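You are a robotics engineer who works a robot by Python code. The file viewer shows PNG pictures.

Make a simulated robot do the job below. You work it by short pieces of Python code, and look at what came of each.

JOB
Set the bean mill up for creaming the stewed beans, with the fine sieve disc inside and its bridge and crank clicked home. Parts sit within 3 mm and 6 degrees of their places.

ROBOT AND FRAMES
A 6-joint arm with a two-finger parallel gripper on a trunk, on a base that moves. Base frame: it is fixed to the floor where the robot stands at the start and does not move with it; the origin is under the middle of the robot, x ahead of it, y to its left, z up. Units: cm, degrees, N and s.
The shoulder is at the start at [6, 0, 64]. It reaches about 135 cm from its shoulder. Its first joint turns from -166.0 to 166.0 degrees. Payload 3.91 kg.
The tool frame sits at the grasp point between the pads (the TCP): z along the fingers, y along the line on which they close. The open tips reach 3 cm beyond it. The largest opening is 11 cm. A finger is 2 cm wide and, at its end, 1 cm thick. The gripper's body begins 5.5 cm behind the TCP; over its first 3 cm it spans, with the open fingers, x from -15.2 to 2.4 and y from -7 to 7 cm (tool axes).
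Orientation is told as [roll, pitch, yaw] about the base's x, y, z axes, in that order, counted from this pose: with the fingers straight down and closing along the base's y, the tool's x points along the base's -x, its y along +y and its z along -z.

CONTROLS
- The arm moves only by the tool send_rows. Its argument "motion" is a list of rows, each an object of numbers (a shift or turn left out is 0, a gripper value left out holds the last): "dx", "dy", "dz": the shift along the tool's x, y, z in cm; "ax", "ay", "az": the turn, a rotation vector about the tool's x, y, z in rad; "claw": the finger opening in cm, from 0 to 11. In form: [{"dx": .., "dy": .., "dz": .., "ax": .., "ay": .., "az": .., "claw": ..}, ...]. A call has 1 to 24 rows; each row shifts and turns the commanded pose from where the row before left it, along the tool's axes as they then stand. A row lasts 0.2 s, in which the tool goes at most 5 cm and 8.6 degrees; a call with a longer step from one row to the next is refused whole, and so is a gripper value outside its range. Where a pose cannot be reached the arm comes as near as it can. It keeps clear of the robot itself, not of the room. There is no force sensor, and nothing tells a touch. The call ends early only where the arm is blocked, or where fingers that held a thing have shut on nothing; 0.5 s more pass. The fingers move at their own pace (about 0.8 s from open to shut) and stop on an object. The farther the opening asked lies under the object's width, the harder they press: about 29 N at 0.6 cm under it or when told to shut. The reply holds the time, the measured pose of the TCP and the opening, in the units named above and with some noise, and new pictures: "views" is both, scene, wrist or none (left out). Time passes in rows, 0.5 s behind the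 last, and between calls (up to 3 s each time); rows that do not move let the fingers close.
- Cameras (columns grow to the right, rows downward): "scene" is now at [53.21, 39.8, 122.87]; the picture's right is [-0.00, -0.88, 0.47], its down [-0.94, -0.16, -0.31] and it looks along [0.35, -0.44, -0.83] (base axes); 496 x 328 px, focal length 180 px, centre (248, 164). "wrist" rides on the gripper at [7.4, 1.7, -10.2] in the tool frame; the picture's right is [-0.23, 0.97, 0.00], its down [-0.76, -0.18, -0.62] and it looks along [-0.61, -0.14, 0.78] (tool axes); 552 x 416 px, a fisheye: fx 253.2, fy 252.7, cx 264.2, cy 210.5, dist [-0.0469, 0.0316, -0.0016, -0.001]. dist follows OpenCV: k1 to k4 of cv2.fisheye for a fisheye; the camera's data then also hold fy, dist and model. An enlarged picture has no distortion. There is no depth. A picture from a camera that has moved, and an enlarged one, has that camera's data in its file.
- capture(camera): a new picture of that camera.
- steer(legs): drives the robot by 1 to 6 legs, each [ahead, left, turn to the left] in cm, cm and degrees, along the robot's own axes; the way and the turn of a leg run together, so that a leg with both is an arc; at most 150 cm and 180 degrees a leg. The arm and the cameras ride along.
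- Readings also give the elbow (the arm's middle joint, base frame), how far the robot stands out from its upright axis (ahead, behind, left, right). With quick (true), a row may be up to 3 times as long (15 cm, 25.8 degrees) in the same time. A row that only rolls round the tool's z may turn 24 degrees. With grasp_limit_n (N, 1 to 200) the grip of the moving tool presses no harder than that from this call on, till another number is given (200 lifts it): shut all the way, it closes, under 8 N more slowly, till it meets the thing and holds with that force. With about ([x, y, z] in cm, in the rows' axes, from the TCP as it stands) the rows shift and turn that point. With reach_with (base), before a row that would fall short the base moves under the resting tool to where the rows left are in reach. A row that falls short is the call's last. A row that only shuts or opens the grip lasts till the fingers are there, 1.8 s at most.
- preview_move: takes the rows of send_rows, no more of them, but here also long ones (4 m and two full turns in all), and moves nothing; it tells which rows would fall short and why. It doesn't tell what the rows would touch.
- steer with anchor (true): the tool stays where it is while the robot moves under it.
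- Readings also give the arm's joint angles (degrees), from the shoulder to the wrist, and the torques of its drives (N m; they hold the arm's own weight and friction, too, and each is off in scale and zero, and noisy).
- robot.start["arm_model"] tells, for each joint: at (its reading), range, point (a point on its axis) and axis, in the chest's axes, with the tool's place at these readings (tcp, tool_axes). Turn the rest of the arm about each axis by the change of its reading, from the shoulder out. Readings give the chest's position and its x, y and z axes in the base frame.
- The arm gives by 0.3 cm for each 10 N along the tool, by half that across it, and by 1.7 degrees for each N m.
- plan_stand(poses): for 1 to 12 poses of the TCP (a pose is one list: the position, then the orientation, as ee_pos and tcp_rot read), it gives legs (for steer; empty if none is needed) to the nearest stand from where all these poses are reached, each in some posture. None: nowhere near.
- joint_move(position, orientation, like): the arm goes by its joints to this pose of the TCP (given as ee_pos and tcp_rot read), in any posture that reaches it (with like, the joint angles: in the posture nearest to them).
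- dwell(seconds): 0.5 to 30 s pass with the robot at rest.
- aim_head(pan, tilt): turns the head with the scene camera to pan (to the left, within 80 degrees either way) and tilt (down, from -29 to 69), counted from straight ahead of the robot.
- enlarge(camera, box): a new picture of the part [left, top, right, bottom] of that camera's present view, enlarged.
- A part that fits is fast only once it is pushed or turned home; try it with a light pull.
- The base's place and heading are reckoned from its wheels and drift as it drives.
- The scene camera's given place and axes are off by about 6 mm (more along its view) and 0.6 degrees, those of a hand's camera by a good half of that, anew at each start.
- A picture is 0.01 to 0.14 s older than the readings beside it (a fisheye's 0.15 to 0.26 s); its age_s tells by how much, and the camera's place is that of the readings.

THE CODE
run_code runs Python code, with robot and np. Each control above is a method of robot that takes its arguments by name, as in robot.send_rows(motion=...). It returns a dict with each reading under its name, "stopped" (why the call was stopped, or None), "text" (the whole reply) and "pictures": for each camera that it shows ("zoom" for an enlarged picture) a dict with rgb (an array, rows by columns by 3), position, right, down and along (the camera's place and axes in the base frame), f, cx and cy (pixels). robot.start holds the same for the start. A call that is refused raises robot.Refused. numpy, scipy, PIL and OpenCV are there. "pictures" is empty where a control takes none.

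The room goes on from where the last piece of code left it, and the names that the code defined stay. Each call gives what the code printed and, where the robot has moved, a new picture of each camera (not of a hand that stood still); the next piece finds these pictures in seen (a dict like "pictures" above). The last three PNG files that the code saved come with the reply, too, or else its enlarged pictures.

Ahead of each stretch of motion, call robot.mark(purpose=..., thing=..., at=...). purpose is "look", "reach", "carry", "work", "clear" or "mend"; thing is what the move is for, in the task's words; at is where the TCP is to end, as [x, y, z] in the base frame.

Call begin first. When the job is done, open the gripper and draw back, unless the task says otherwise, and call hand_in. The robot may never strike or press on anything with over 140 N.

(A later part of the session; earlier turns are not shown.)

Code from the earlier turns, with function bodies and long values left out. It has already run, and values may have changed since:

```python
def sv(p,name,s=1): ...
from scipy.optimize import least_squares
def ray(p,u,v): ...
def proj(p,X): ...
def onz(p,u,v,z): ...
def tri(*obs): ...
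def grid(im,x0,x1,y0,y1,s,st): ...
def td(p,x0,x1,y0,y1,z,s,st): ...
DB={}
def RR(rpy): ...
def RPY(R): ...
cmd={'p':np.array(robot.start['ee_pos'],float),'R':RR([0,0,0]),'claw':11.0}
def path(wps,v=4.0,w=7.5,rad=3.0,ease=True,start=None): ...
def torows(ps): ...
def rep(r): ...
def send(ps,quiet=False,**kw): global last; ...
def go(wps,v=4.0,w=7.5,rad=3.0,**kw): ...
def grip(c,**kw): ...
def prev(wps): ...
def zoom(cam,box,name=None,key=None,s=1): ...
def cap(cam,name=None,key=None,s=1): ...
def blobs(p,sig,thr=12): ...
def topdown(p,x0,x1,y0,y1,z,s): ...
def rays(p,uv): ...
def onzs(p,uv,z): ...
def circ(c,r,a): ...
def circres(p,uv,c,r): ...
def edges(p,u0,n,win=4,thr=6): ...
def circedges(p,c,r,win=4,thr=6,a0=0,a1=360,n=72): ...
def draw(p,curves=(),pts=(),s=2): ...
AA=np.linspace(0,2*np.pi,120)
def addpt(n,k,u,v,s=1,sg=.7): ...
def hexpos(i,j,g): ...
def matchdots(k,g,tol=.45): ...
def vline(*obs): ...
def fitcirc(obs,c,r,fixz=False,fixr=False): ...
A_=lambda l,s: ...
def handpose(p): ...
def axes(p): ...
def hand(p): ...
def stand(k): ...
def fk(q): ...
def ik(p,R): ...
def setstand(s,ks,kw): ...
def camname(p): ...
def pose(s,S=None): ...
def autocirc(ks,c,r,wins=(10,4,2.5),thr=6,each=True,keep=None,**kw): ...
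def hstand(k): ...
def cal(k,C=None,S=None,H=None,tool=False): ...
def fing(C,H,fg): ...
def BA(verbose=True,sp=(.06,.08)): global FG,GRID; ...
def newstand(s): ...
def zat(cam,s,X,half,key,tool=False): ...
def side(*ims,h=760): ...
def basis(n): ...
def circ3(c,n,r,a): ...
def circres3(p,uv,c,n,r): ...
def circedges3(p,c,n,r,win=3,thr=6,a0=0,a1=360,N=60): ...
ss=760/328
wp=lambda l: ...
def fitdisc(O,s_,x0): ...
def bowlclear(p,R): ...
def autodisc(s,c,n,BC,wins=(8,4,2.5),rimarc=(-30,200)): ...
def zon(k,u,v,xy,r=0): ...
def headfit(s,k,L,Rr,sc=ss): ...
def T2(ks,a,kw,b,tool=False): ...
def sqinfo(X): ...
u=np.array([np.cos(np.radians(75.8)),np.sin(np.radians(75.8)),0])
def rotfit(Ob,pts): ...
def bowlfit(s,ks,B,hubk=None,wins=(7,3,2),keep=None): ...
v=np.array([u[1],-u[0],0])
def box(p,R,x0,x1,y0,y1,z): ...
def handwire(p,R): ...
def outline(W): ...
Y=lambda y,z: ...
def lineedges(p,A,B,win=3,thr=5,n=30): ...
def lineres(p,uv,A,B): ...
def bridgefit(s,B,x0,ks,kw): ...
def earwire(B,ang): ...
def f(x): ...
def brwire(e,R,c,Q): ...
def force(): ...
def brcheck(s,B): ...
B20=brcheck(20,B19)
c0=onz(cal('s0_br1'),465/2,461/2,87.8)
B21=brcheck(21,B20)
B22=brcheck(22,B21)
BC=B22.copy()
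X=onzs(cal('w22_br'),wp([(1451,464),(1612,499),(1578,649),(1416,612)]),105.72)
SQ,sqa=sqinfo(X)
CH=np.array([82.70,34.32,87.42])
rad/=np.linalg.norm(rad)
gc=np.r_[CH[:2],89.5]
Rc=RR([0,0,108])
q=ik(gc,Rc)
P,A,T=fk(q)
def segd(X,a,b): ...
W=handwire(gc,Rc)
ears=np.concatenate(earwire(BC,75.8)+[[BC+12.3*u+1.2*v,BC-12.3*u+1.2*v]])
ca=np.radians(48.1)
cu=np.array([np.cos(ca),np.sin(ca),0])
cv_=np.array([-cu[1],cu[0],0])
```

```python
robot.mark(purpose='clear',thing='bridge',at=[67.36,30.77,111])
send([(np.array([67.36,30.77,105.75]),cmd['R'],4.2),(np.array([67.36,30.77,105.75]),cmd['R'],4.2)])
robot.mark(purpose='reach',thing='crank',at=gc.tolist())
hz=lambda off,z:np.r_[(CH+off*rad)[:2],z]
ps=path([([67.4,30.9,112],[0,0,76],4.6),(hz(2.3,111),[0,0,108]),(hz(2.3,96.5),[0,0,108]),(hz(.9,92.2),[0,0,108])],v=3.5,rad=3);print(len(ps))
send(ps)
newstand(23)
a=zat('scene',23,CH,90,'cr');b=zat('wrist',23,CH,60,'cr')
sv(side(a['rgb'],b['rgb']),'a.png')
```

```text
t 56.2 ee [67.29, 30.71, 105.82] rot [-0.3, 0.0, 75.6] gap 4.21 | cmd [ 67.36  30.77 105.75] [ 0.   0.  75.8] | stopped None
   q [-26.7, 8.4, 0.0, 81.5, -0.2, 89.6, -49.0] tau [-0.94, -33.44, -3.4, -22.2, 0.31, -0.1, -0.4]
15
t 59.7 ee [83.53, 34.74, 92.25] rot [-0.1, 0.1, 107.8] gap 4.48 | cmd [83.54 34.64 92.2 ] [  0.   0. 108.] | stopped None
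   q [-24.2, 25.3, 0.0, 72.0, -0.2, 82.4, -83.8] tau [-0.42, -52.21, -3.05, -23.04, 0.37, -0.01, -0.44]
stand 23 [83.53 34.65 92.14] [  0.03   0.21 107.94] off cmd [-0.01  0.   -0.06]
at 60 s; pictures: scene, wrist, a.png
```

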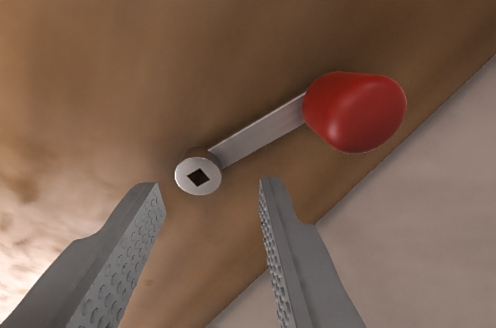

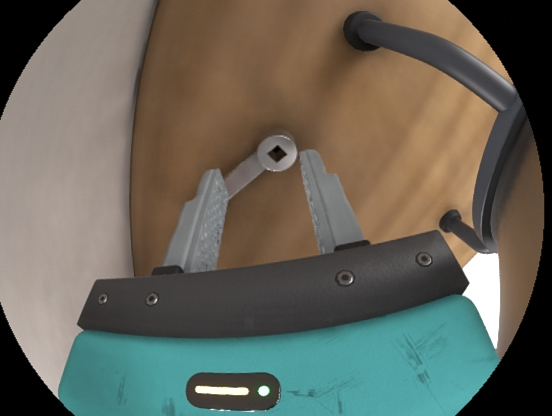

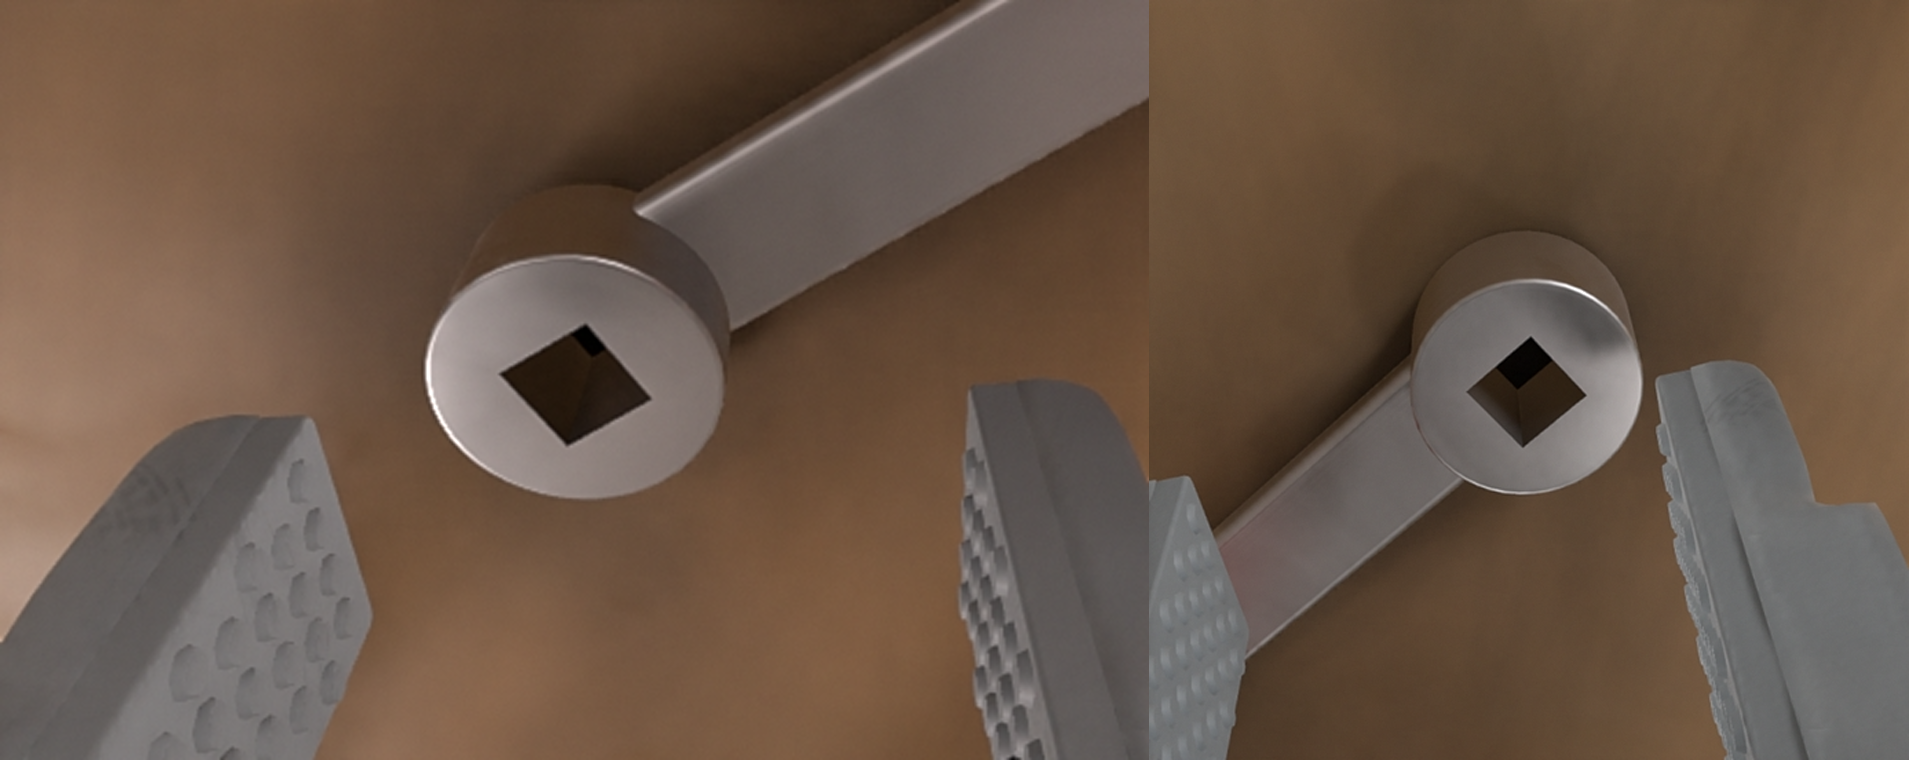

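```python
headfit(23,'s23_cr',(312,415),(969,385))
Q=[T2('s23_cr',a,'w23_cr',b) for a,b in [((499,373),(1587,395)),((587,323),(1523,448)),((652,398),(1466,391)),((567,447),(1531,336))]]
for q in Q: print(q)
CH,cha=sqinfo(np.array([q[0] for q in Q]));e,R=pose(23);print('in tool',R.T@(CH-e))
print('wrist only',fitcirc({'w23_cr':wp([(1411,385),(1530,278),(1643,383),(1523,495),(1610,460),(1445,466)])},CH,1.3,fixr=True))
print('bottom',zon('s23_cr',585/ss,184/ss,CH[:2],1.3),zon('w23_cr',*wp((1525,230)),CH[:2],1.3))
for z in(86.2,86.35,86.5):
    print(z,[np.round((onzs(cal(k),uv,z)-CH)@cv_,2) for k,uv in[('s23_cr',A_([(740,325),(1140,103)],ss)),('w23_cr',wp([(1460,481),(1250,655)]))]])
print('feet',onz(cal('W23'),362,33,86.7),onz(cal('W23'),450,222,86.7))
```

```text
head [ 0.23 -0.5   2.35] gap/2 2.24 [ 0.08  0.59  0.02 -0.61]
(array([81.98, 34.14, 87.22]), array([0.02, 0.02]))
(array([82.62, 34.86, 87.21]), array([0.03, 0.03]))
(array([83.33, 34.22, 87.23]), array([0.04, 0.04]))
(array([82.69, 33.5 , 87.26]), array([0.03, 0.03]))
centre [82.65 34.18 87.23] sides [0.96 0.96 0.95 0.96] ang [47.95 48.05 47.98 48.22] mean 48.05
in tool [0.15 0.98 4.91]
wrist only (array([82.6 , 34.28, 86.98,  1.3 ]), np.float64(0.21222844911268177))
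bottom [82.32 35.53 85.88] [82.75 32.87 85.88]
86.2 [array([-0.79, -0.81]), array([0.74, 0.75])]
86.35 [array([-0.72, -0.74]), array([0.68, 0.69])]
86.5 [array([-0.64, -0.67]), array([0.62, 0.63])]
feet [78.52 25.6  86.7 ] [64.35 39.05 86.7 ]
at 60 s; pictures: none, as the robot has not moved
```

```python
gc=np.array([82.62,34.19,89.42])
robot.mark(purpose='reach',thing='crank',at=gc.tolist())
go([(gc+[0,0,1.4],[0,0,108],4.2),(gc,[0,0,108],3.9)],v=1.5,rad=.6)
grip(1.6)
newstand(24)
a=zat('scene',24,[0,0,2.2],75,'cr',True);b=zat('wrist',24,[0,0,2.2],45,'cr',True)
sv(side(a['rgb'],b['rgb']),'a.png')
```

```text
t 60.9 ee [82.53, 34.12, 89.57] rot [0.0, 0.1, 107.8] gap 3.9 | cmd [82.62 34.19 89.42] [  0.   0. 108.] | stopped None
   q [-24.1, 24.4, 0.0, 76.3, -0.3, 79.1, -83.7] tau [1.23, -49.01, -2.99, -21.99, 0.3, -0.18, -0.4]
t 61.5 ee [82.55, 34.07, 89.57] rot [-0.2, 0.0, 107.9] gap 2.46 | cmd [82.62 34.19 89.42] [  0.   0. 108.] | stopped None
   q [-24.1, 24.4, 0.0, 76.3, -0.2, 79.0, -83.9] tau [-0.87, -50.0, -3.06, -21.74, 0.17, 0.06, -0.42]
stand 24 [82.58 34.12 89.5 ] [  0.     0.15 107.98] off cmd [-0.04 -0.07  0.08]
at 62 s; pictures: scene, wrist, a.png
```

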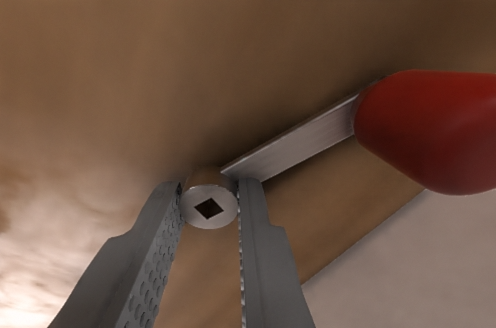

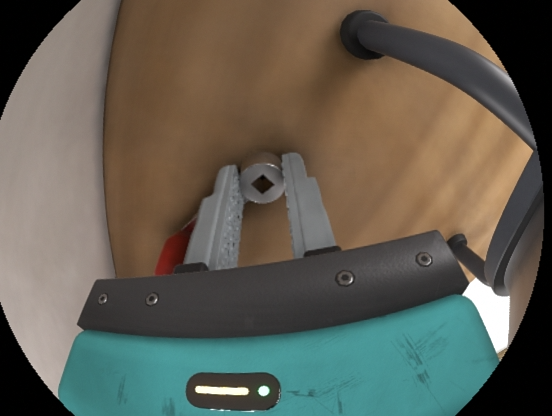

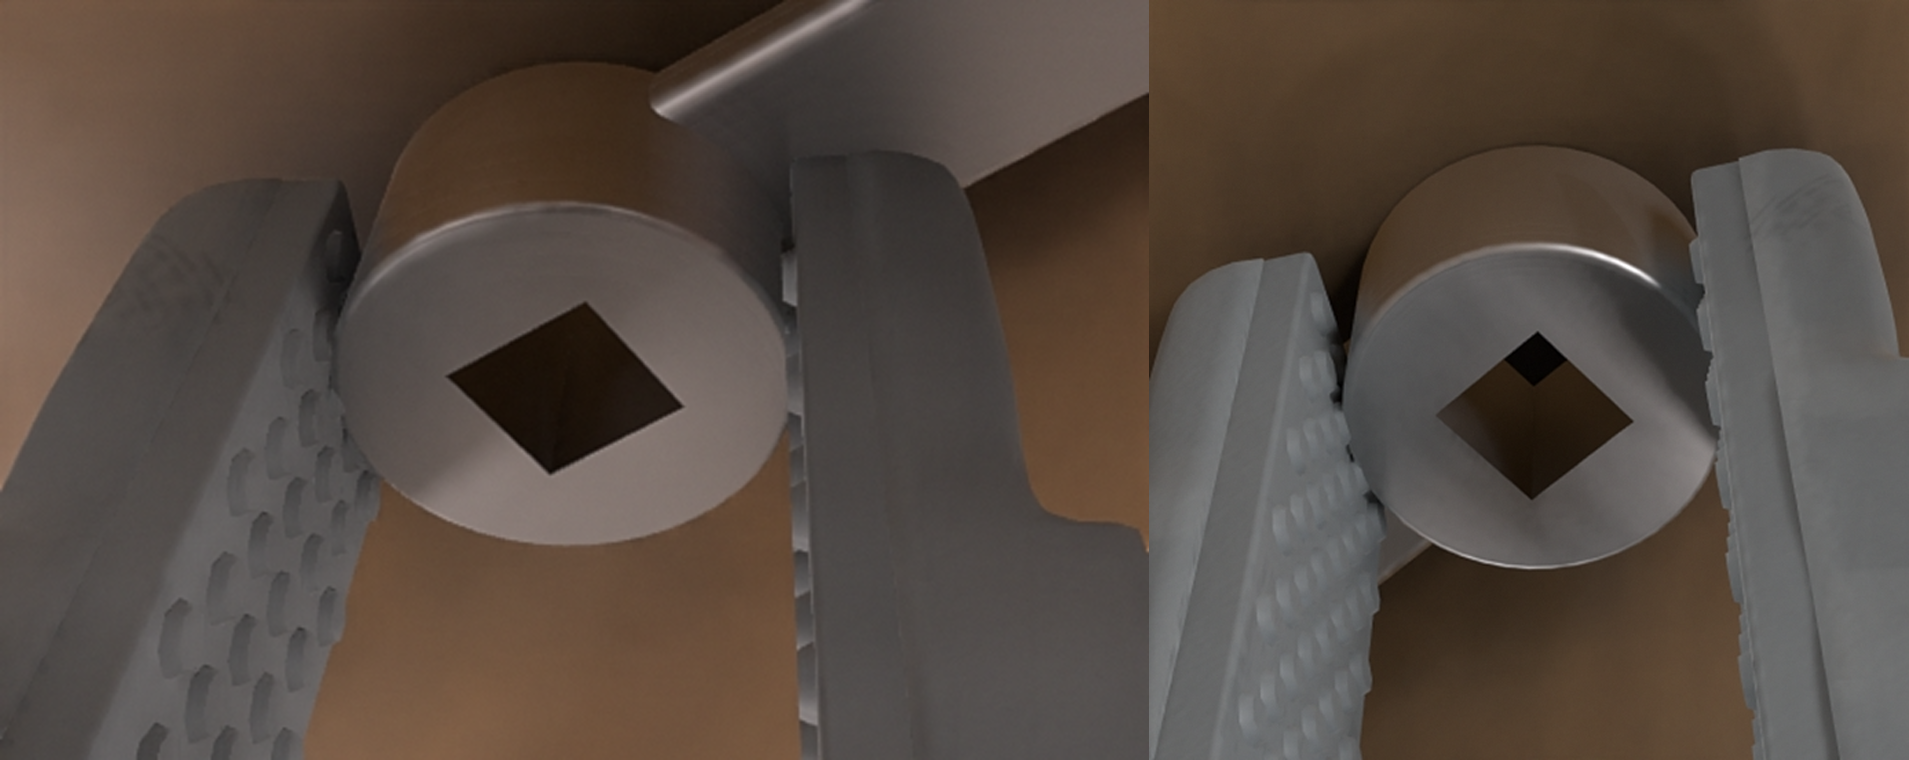

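```python
zoom('scene',[160,20,496,242],None,'s24_all')
robot.mark(purpose='carry',thing='crank',at=[66.7,28.2,107.8])
go([(gc+[0.03,0,1],[0,0,108]),(hz(1.0,92.4),[0,0,108])],v=1.8,rad=.6)
newstand(25)
a=zoom('scene',[160,20,496,242],None,'s25_all');b=zat('wrist',25,[0,0,2.2],45,'cr',True)
sv(np.vstack([side(DB['s24_all']['rgb'],DB['w24_cr']['rgb'],h=600),side(a['rgb'],b['rgb'],h=600)]),'a.png')
```

```text
t 62.7 ee [83.56, 34.33, 92.25] rot [0.2, 0.3, 108.0] gap 2.49 | cmd [83.59 34.54 92.4 ] [  0.   0. 108.] | stopped None
   q [-24.0, 25.3, 0.0, 72.0, -0.3, 82.6, -83.9] tau [0.24, -52.87, -2.68, -23.88, 0.28, 0.15, -0.42]
stand 25 [83.57 34.36 92.14] [  0.27   0.37 107.96] off cmd [-0.02 -0.17 -0.26]
at 63 s; pictures: scene, wrist, a.png
```

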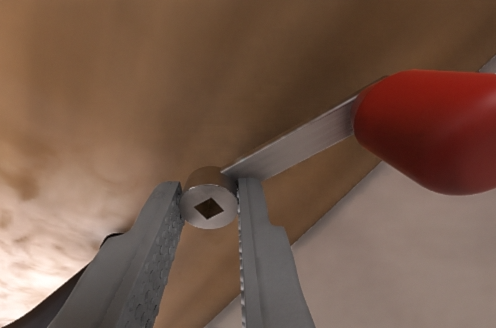

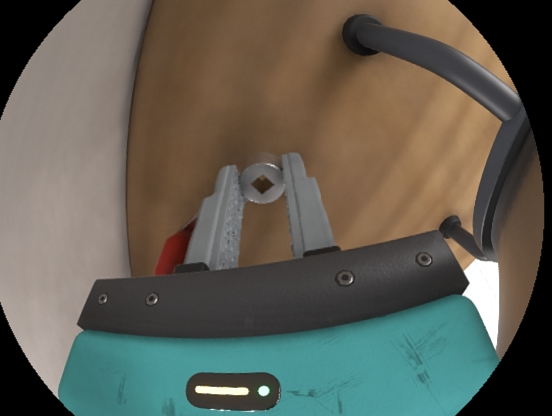

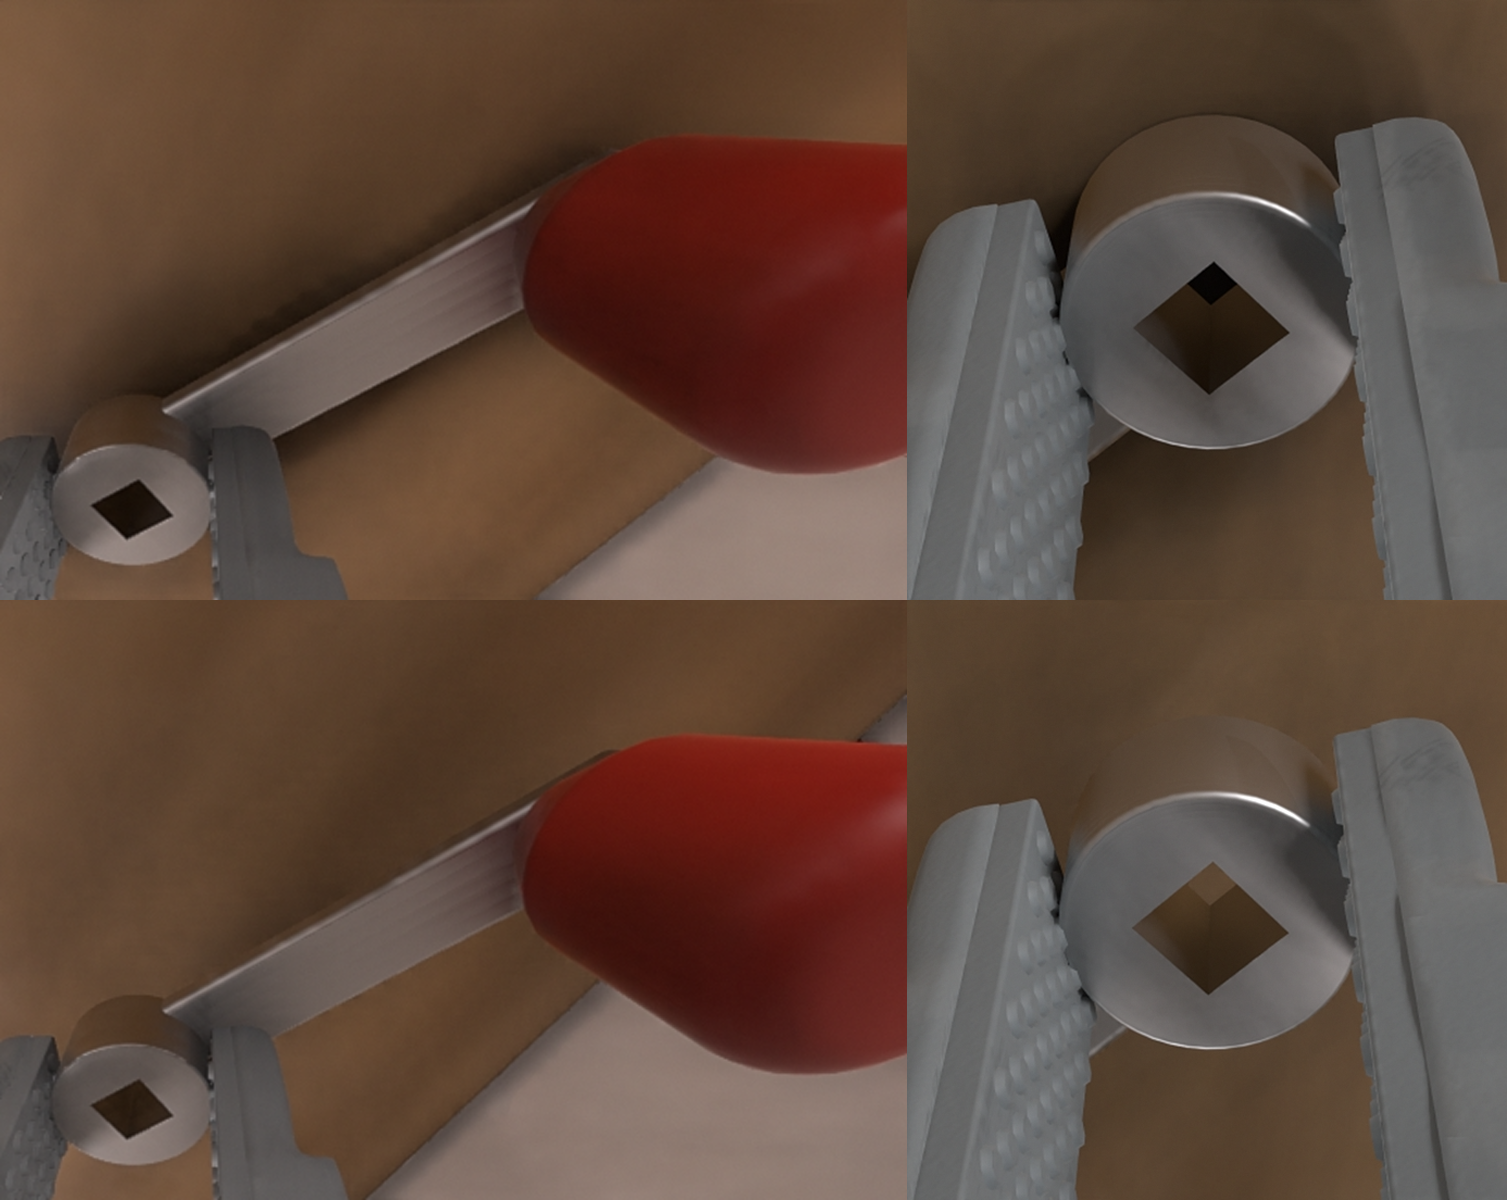

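```python
ps=path([(hz(2.3,96.3),[0,0,108]),(hz(2.3,113),[0,0,108]),([66.7,28.2,115],[0,0,108.6]),([66.7,28.2,113.8],[0,0,108.6])],v=3.5,rad=4);print(len(ps))
send(ps)
newstand(26)
a=zat('scene',26,[0,0,4.5],80,'cr',True);b=zat('wrist',26,[0,0,4.5],50,'cr',True)
sv(side(a['rgb'],b['rgb']),'a.png')
a=zat('scene',26,SQ,41.5,'sq');b=zat('wrist',26,SQ,22,'sq')
sv(side(a['rgb'],b['rgb']),'b.png')
zoom('wrist',[130,0,400,230],None,'w26_rim');zoom('scene',[60,0,370,220],None,'s26_rim')
B26,obs=bowlfit(26,['W26','w26_rim'],BC,wins=(4,3,2))
```

```text
14
t 66.0 ee [66.66, 27.99, 113.87] rot [0.2, -0.2, 108.6] gap 2.49 | cmd [ 66.7  28.2 113.8] [  0.    0.  108.6] | stopped None
   q [-24.8, 8.2, 0.0, 73.4, 0.1, 98.4, -83.7] tau [-0.13, -35.38, -2.69, -22.32, 0.44, -0.08, -0.43]
stand 26 [ 66.72  28.05 113.74] [  0.29  -0.07 108.51] off cmd [ 0.02 -0.15 -0.06]
bowl [66.58 28.2  94.86] 0.13302179755884036 {'W26': 103, 'w26_rim': 101}
at 66 s; pictures: scene, wrist, a.png, b.png
```

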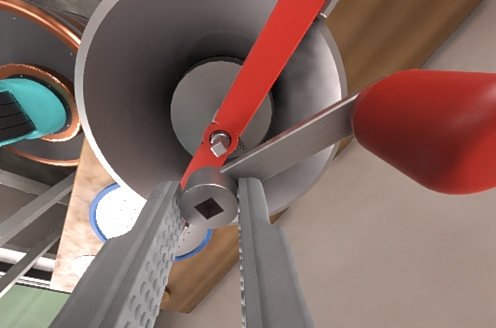

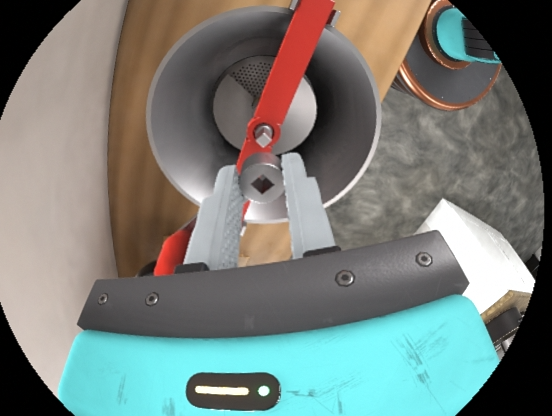

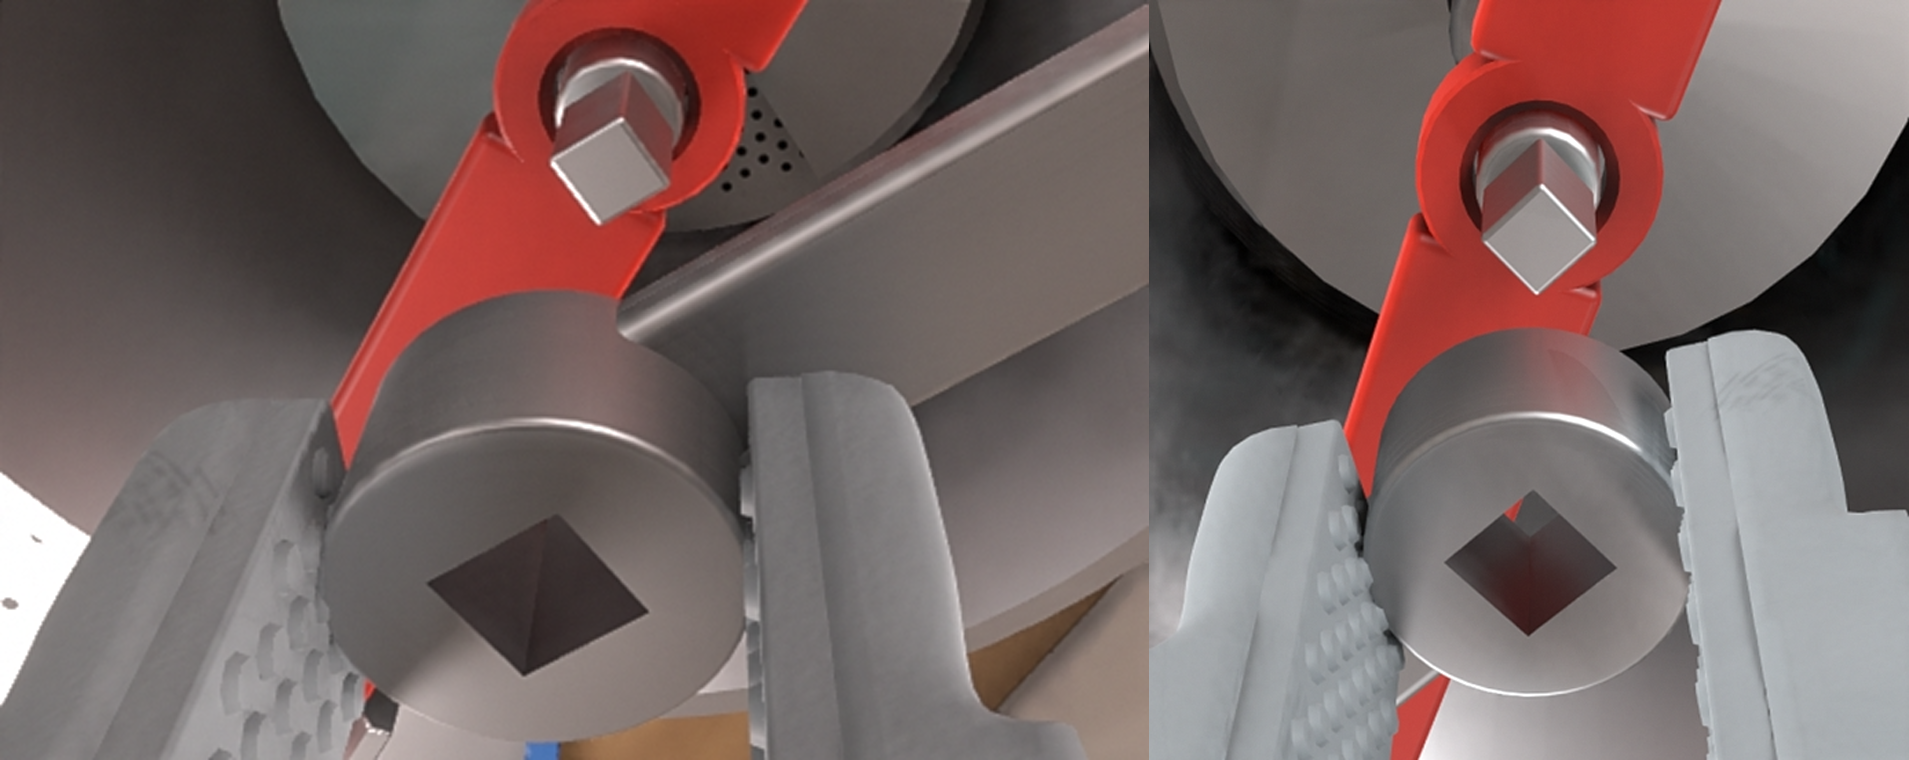

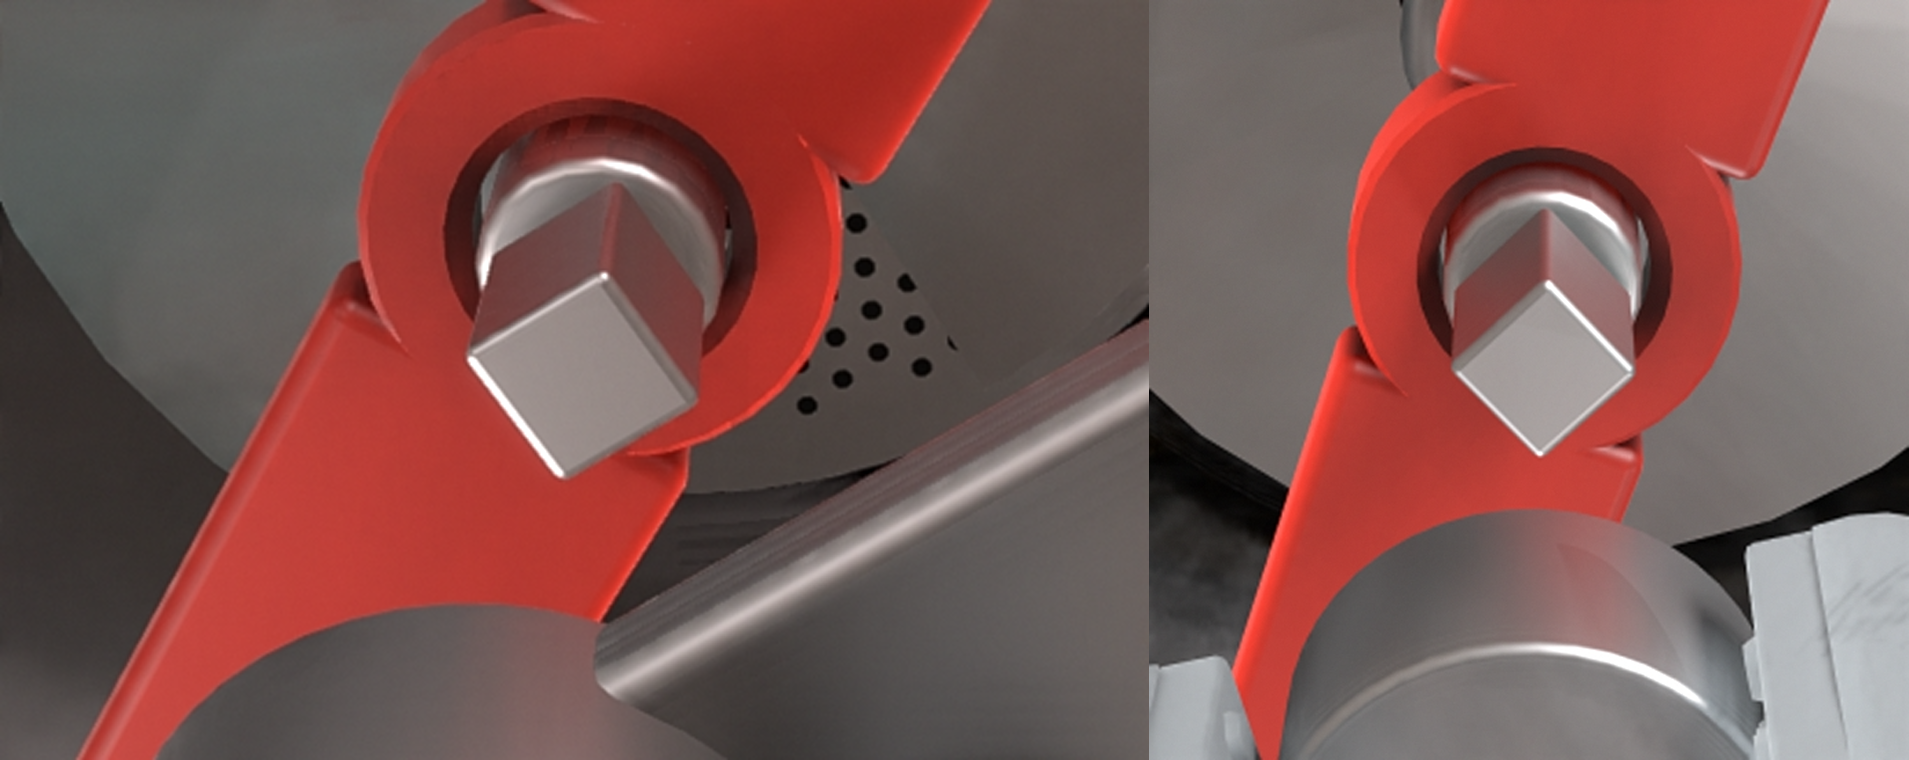

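```python
headfit(26,'s26_cr',(329,399),(749,377))
Q=[T2('s26_cr',a,'w26_cr',b) for a,b in [((426,583),(1617,568)),((557,513),(1528,637)),((650,611),(1444,563)),((525,676),(1534,489))]]
print([np.round(q[1][0],3) for q in Q]);HC,hca=sqinfo(np.array([q[0] for q in Q]))
Q=[T2('s26_sq',a,'w26_sq',b) for a,b in [((465,356),(1637,372)),((605,271),(1540,458)),((700,403),(1451,372)),((563,480),(1548,280))]]
print([np.round(q[1][0],3) for q in Q]);SQ,sqa=sqinfo(np.array([q[0] for q in Q]))
e,R=pose(26);hT=R.T@(HC-e);print('hole tool',hT,'square tool',R.T@(SQ-e),'square-hole',SQ-HC,'square-bowl',SQ-B26)
bh=autocirc(['s26_sq','w26_sq'],np.r_[SQ[:2],SQ[2]-1.85],.9,wins=(6,3,2),thr=10)
print('bridge top over rim',bh['c'][2]-B26[2]-7.98,'square over bridge',SQ[2]-bh['c'][2])
for k,uv in[('s26_cr',A_([(555,290),(450,308),(390,365)],ss)),('w26_cr',wp([(1535,327),(1440,355),(1625,362),(1390,410)]))]:
    print(k,[round(least_squares(lambda z:circres(cal(k),np.array([w]),np.r_[HC[:2],z[0]],1.3),[HC[2]-1.4]).x[0]-HC[2],2) for w in uv])
SQB=SQ-B26
```

```text
head [ 0.25 -0.51  1.34] gap/2 1.245 [-0.02 -0.21  0.    0.21]
[np.float64(0.005), np.float64(0.002), np.float64(0.004), np.float64(0.007)]
centre [ 66.67  28.14 111.73] sides [0.96 0.95 0.95 0.96] ang [48.54 48.76 48.77 49.06] mean 48.78
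[np.float64(0.066), np.float64(0.071), np.float64(0.083), np.float64(0.076)]
centre [ 66.67  28.1  105.58] sides [0.86 0.88 0.87 0.88] ang [49.12 49.04 48.91 48.96] mean 49.01
hole tool [-0.09  0.    2.01] square tool [-0.06 -0.01  8.16] square-hole [-0.01 -0.03 -6.15] square-bowl [ 0.09 -0.1  10.72]
s26_sq [ 66.74  28.1  103.73   0.92] 0.09 54
w26_sq [ 66.58  28.16 103.73   0.9 ] 0.12 53
all [ 66.59  28.14 103.79   0.9 ] 1.532613143148701
bridge top over rim 0.9471788860261974 square over bridge 1.789250092493475
s26_cr [np.float64(-1.49), np.float64(-1.6), np.float64(-1.81)]
w26_cr [np.float64(-1.45), np.float64(-1.41), np.float64(-1.32), np.float64(-1.35)]
at 66 s; pictures: none, as the robot has not moved
```

```python
go([([66.68,28.18,109.48],[0,0,108.85])],v=2)
newstand(27)
a=zat('scene',27,[0,0,3.5],70,'cr',True);b=zat('wrist',27,[0,0,3.3],40,'cr',True)
sv(side(a['rgb'],b['rgb']),'a.png')
c=zat('wrist',27,hT,17,'hole',True);sv(c,'b.png',2)
zoom('wrist',[110,0,420,240],None,'w27_rim')
B27,obs=bowlfit(27,['W27','w27_rim'],B26,wins=(4,3,2))
e,R=pose(27);print('hole',e+R@hT,'square via bowl',B27+SQB)
```

```text
t 67.2 ee [66.57, 28.18, 109.42] rot [-0.1, -0.1, 109.0] gap 2.49 | cmd [ 66.68  28.18 109.48] [  0.     0.   108.85] | stopped None
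   q [-24.9, 7.2, 0.0, 79.2, 0.0, 93.3, -84.0] tau [-0.1, -34.31, -3.86, -22.36, 0.38, 0.03, -0.54]
stand 27 [ 66.6   28.15 109.35] [  0.02   0.02 108.96] off cmd [-0.08 -0.03 -0.13]
bowl [66.64 28.3  94.94] 0.1484432772237305 {'W27': 91, 'w27_rim': 100}
hole [ 66.56  28.24 107.34] square via bowl [ 66.73  28.2  105.66]
at 67 s; pictures: scene, wrist, a.png, b.png
```

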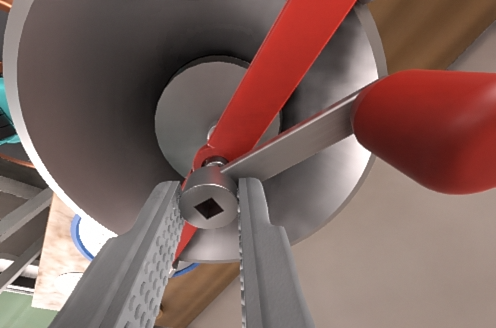

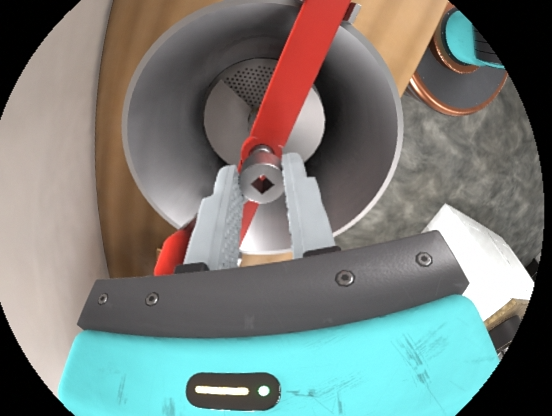

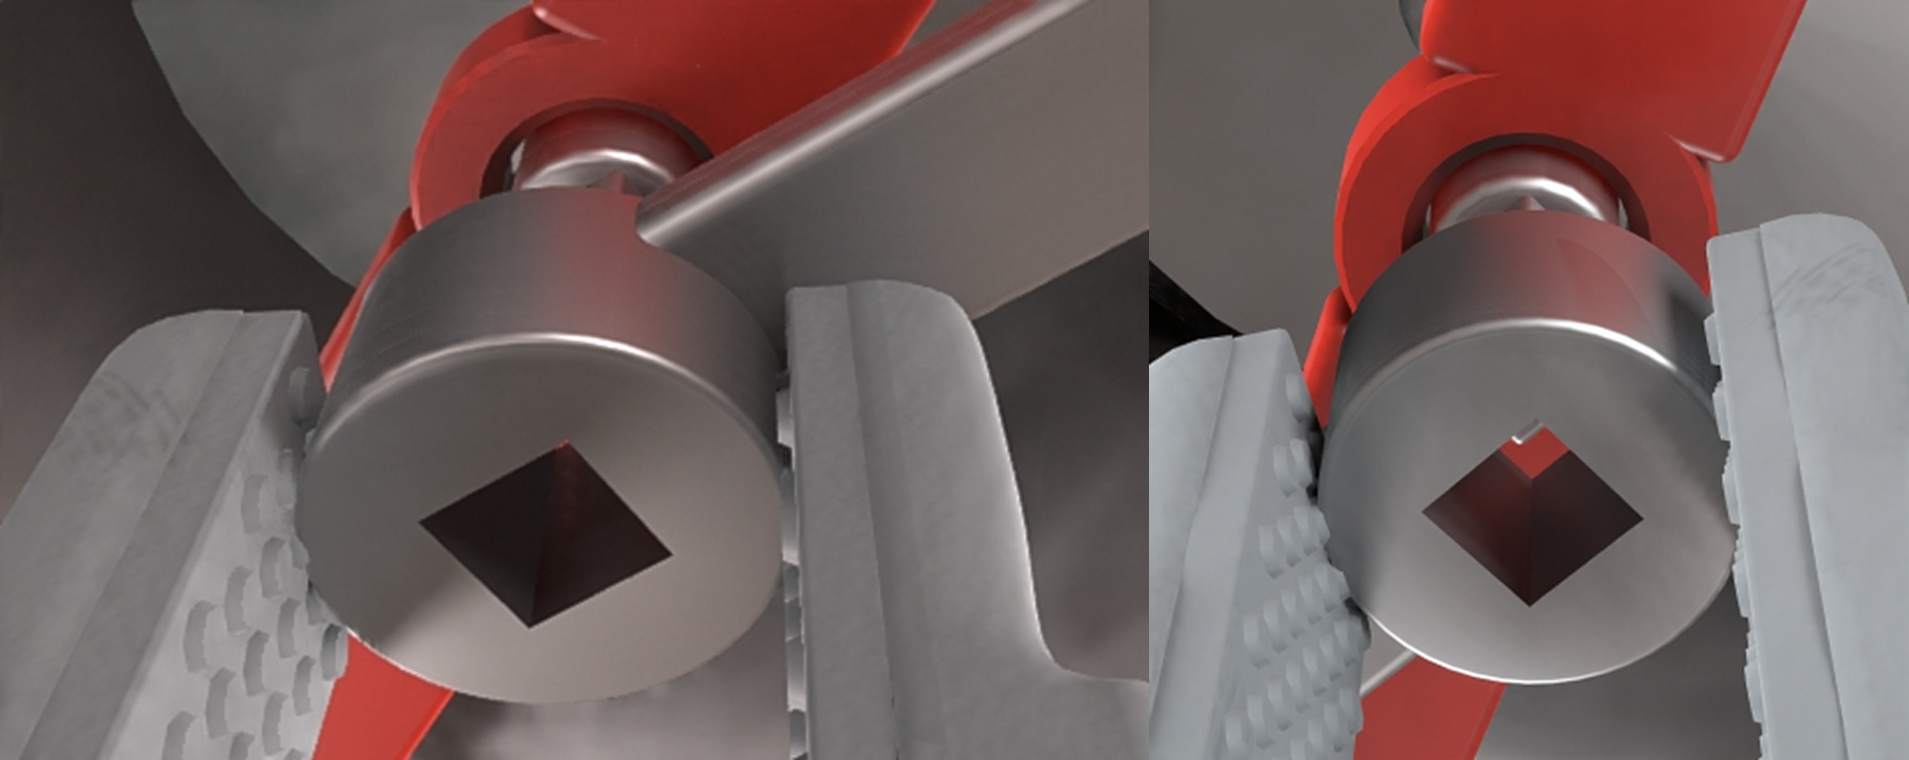

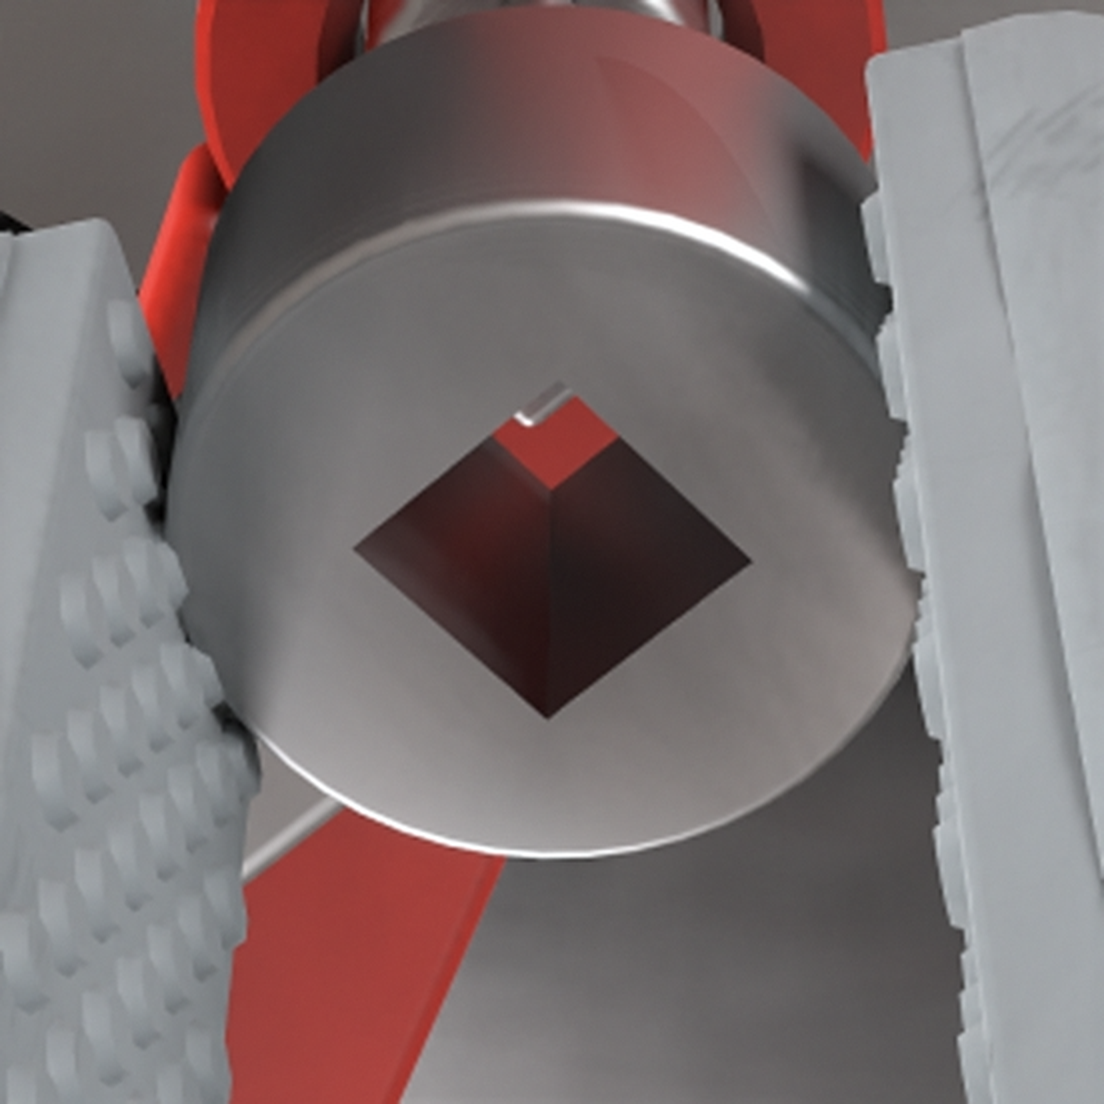

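```python
pw=cal('w27_hole',tool=True)
X=onzs(pw,A_([(752,561),(547,720),(352,549),(558,379)],2),hT[2]);hc,ha=sqinfo(X)
o,d=ray(pw,551/2,491/2);t=((X[1,:2]-o[:2])@d[:2])/(d[:2]@d[:2]);cb_=o+t*d;print('hole bottom corner',cb_,'top corner',X[1])
headfit(27,'s27_cr',(306,310),(787,288))
Bh={'s27_cr':A_([(481,195),(510,133),(597,98),(670,119),(712,155)],ss),'w27_cr':wp([(1401,240),(1435,168),(1525,132),(1610,165),(1649,235)])}
def f(x): return np.concatenate([circres(cal(k,tool=True),uv,x,.9) for k,uv in Bh.items()])
r=least_squares(f,[0,0,5.6]);print('bridge hole tool',r.x,r.fun)
for z in(3.65,3.75,3.85):
    c=onz(pw,526/2,431/2,z);ctr=c-(X[1]-hc)*.88/.955;dlt=ctr-hc;print(z,'offset tool',dlt,'world',R@np.r_[dlt[:2],0])
```

```text
centre [-0.09  0.    2.01] sides [0.95 0.95 0.95 0.95] ang [60.13 59.62 59.99 59.55] mean 59.82
hole bottom corner [-0.75 -0.16  3.49] top corner [-0.74 -0.17  2.01]
head [ 0.25 -0.51  1.34] gap/2 1.245 [ 0.04  0.45 -0.   -0.45]
bridge hole tool [-0.06 -0.07  5.47] [ 0.04  0.18  0.53 -0.77 -0.03 -0.43 -0.15  0.69 -0.7  -0.43]
3.65 offset tool [ 0.13 -0.06  1.64] world [ 0.1 -0.1  0. ]
3.75 offset tool [ 0.07 -0.08  1.74] world [ 0.1  -0.04 -0.  ]
3.85 offset tool [ 0.01 -0.09  1.84] world [ 0.09  0.02 -0.  ]
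at 67 s; pictures: none, as the robot has not moved
```

```python
send([(cmd['p']+[.11,-.06,-.08],RR([0,0,108.8]),cmd['claw'])])
def crcheck(s):
    newstand(s)
    a=zat('scene',s,[0,0,3.5],70,'cr',True);b=zat('wrist',s,[0,0,3.3],40,'cr',True)
    sv(side(a['rgb'],b['rgb']),'a.png')
    c=zat('wrist',s,hT,17,'hole',True);sv(c,'b.png',2)
crcheck(28)
```

```text
t 67.5 ee [66.57, 28.17, 109.41] rot [-0.1, -0.1, 109.0] gap 2.49 | cmd [ 66.79  28.12 109.4 ] [  0.    0.  108.8] | stopped None
   q [-24.9, 7.2, 0.0, 79.3, 0.0, 93.2, -84.1] tau [0.87, -33.23, -2.84, -22.32, 0.35, -0.13, -0.55]
stand 28 [ 66.59  28.14 109.34] [  0.01   0.01 108.97] off cmd [-0.2   0.02 -0.06]
at 68 s; pictures: scene, wrist, a.png, b.png
```

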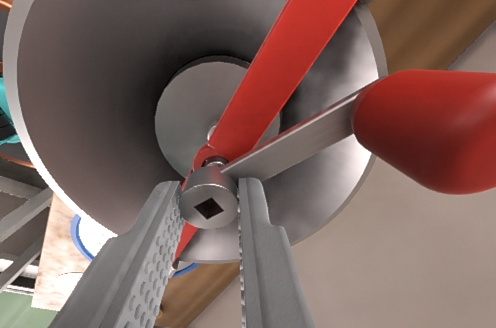

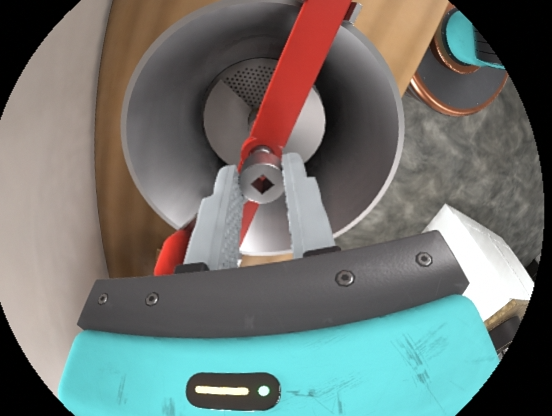

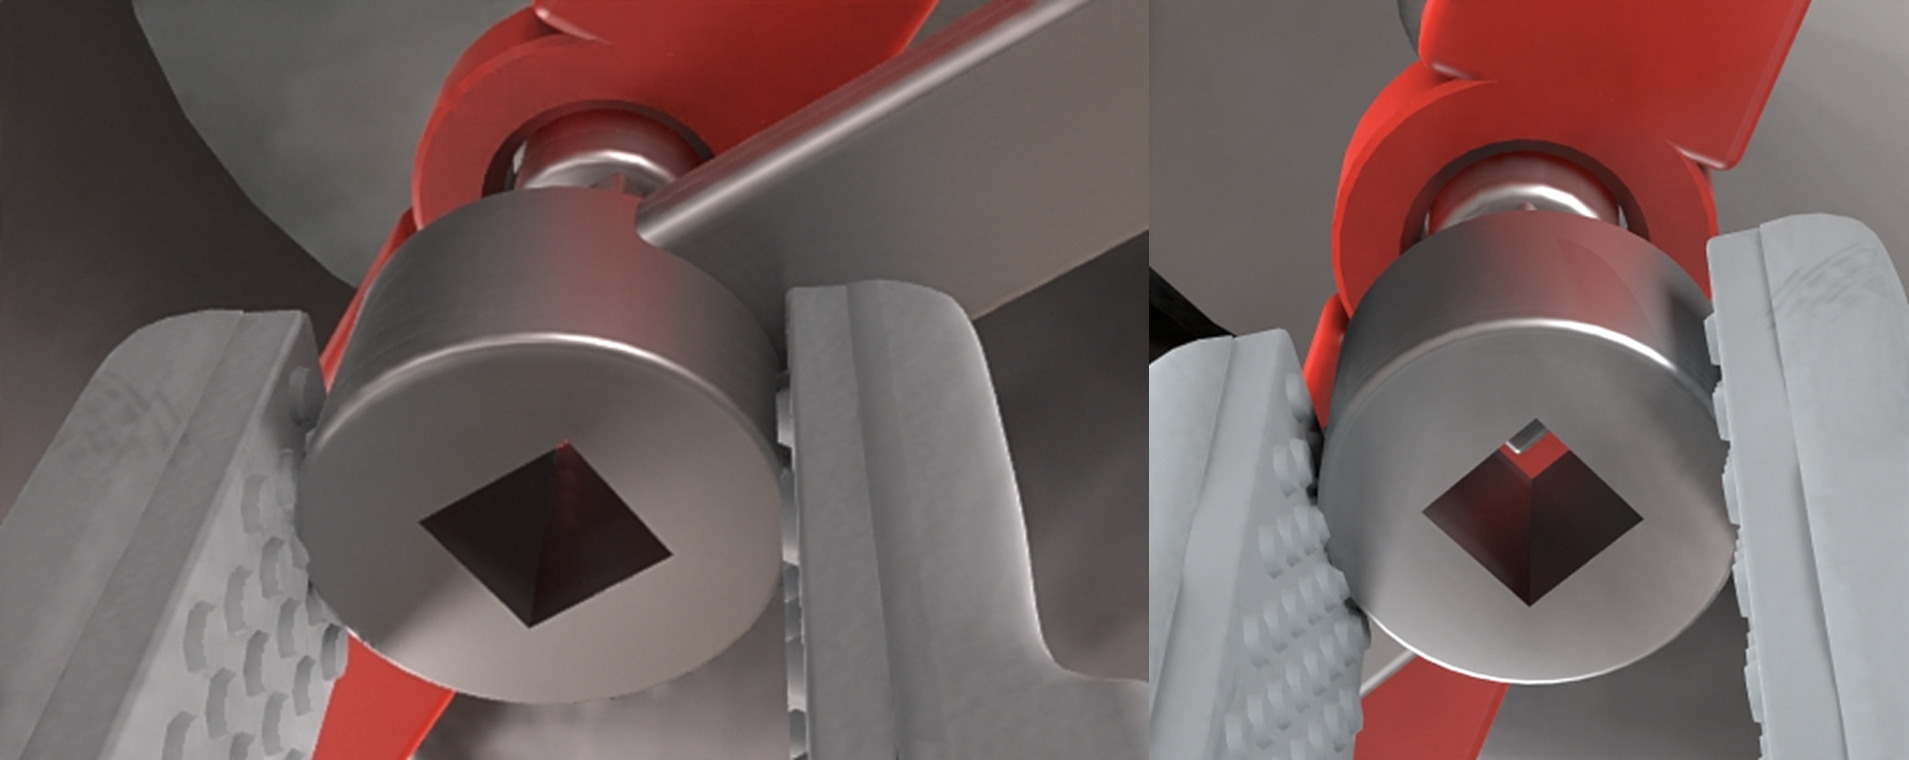

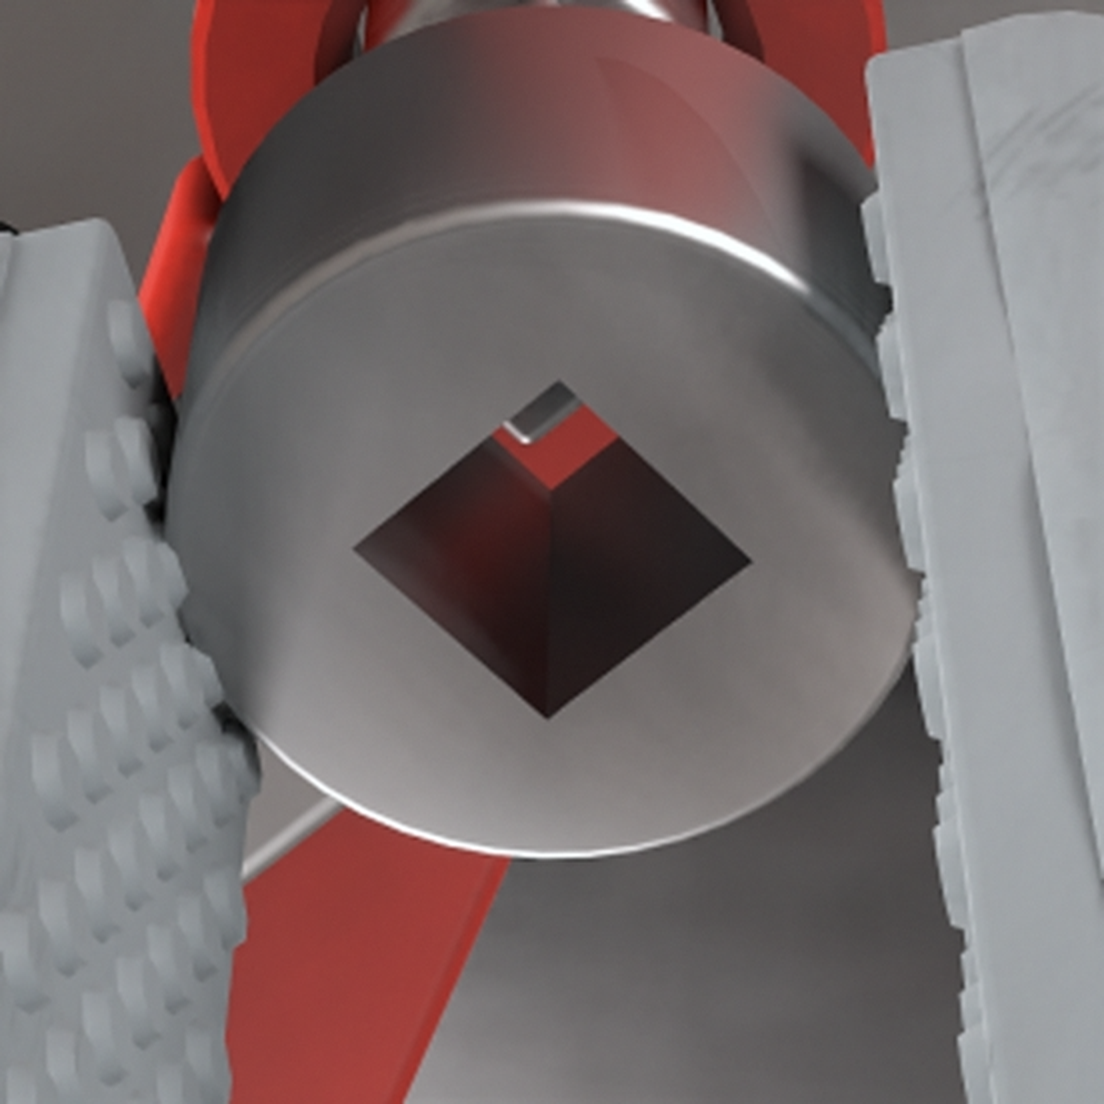

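```python
last=robot.dwell(seconds=0.6);rep(last)
crcheck(29)
```

```text
t 68.1 ee [66.65, 28.07, 109.33] rot [-0.1, -0.1, 109.0] gap 2.49 | cmd [ 66.79  28.12 109.4 ] [  0.    0.  108.8] | stopped None
   q [-24.9, 7.2, 0.0, 79.3, 0.0, 93.2, -84.1] tau [-0.04, -33.87, -4.08, -23.37, 0.23, -0.14, -0.45]
stand 29 [ 66.66  28.08 109.33] [ -0.02   0.05 108.95] off cmd [-0.13 -0.04 -0.07]
at 68 s; pictures: scene, wrist, a.png, b.png
```

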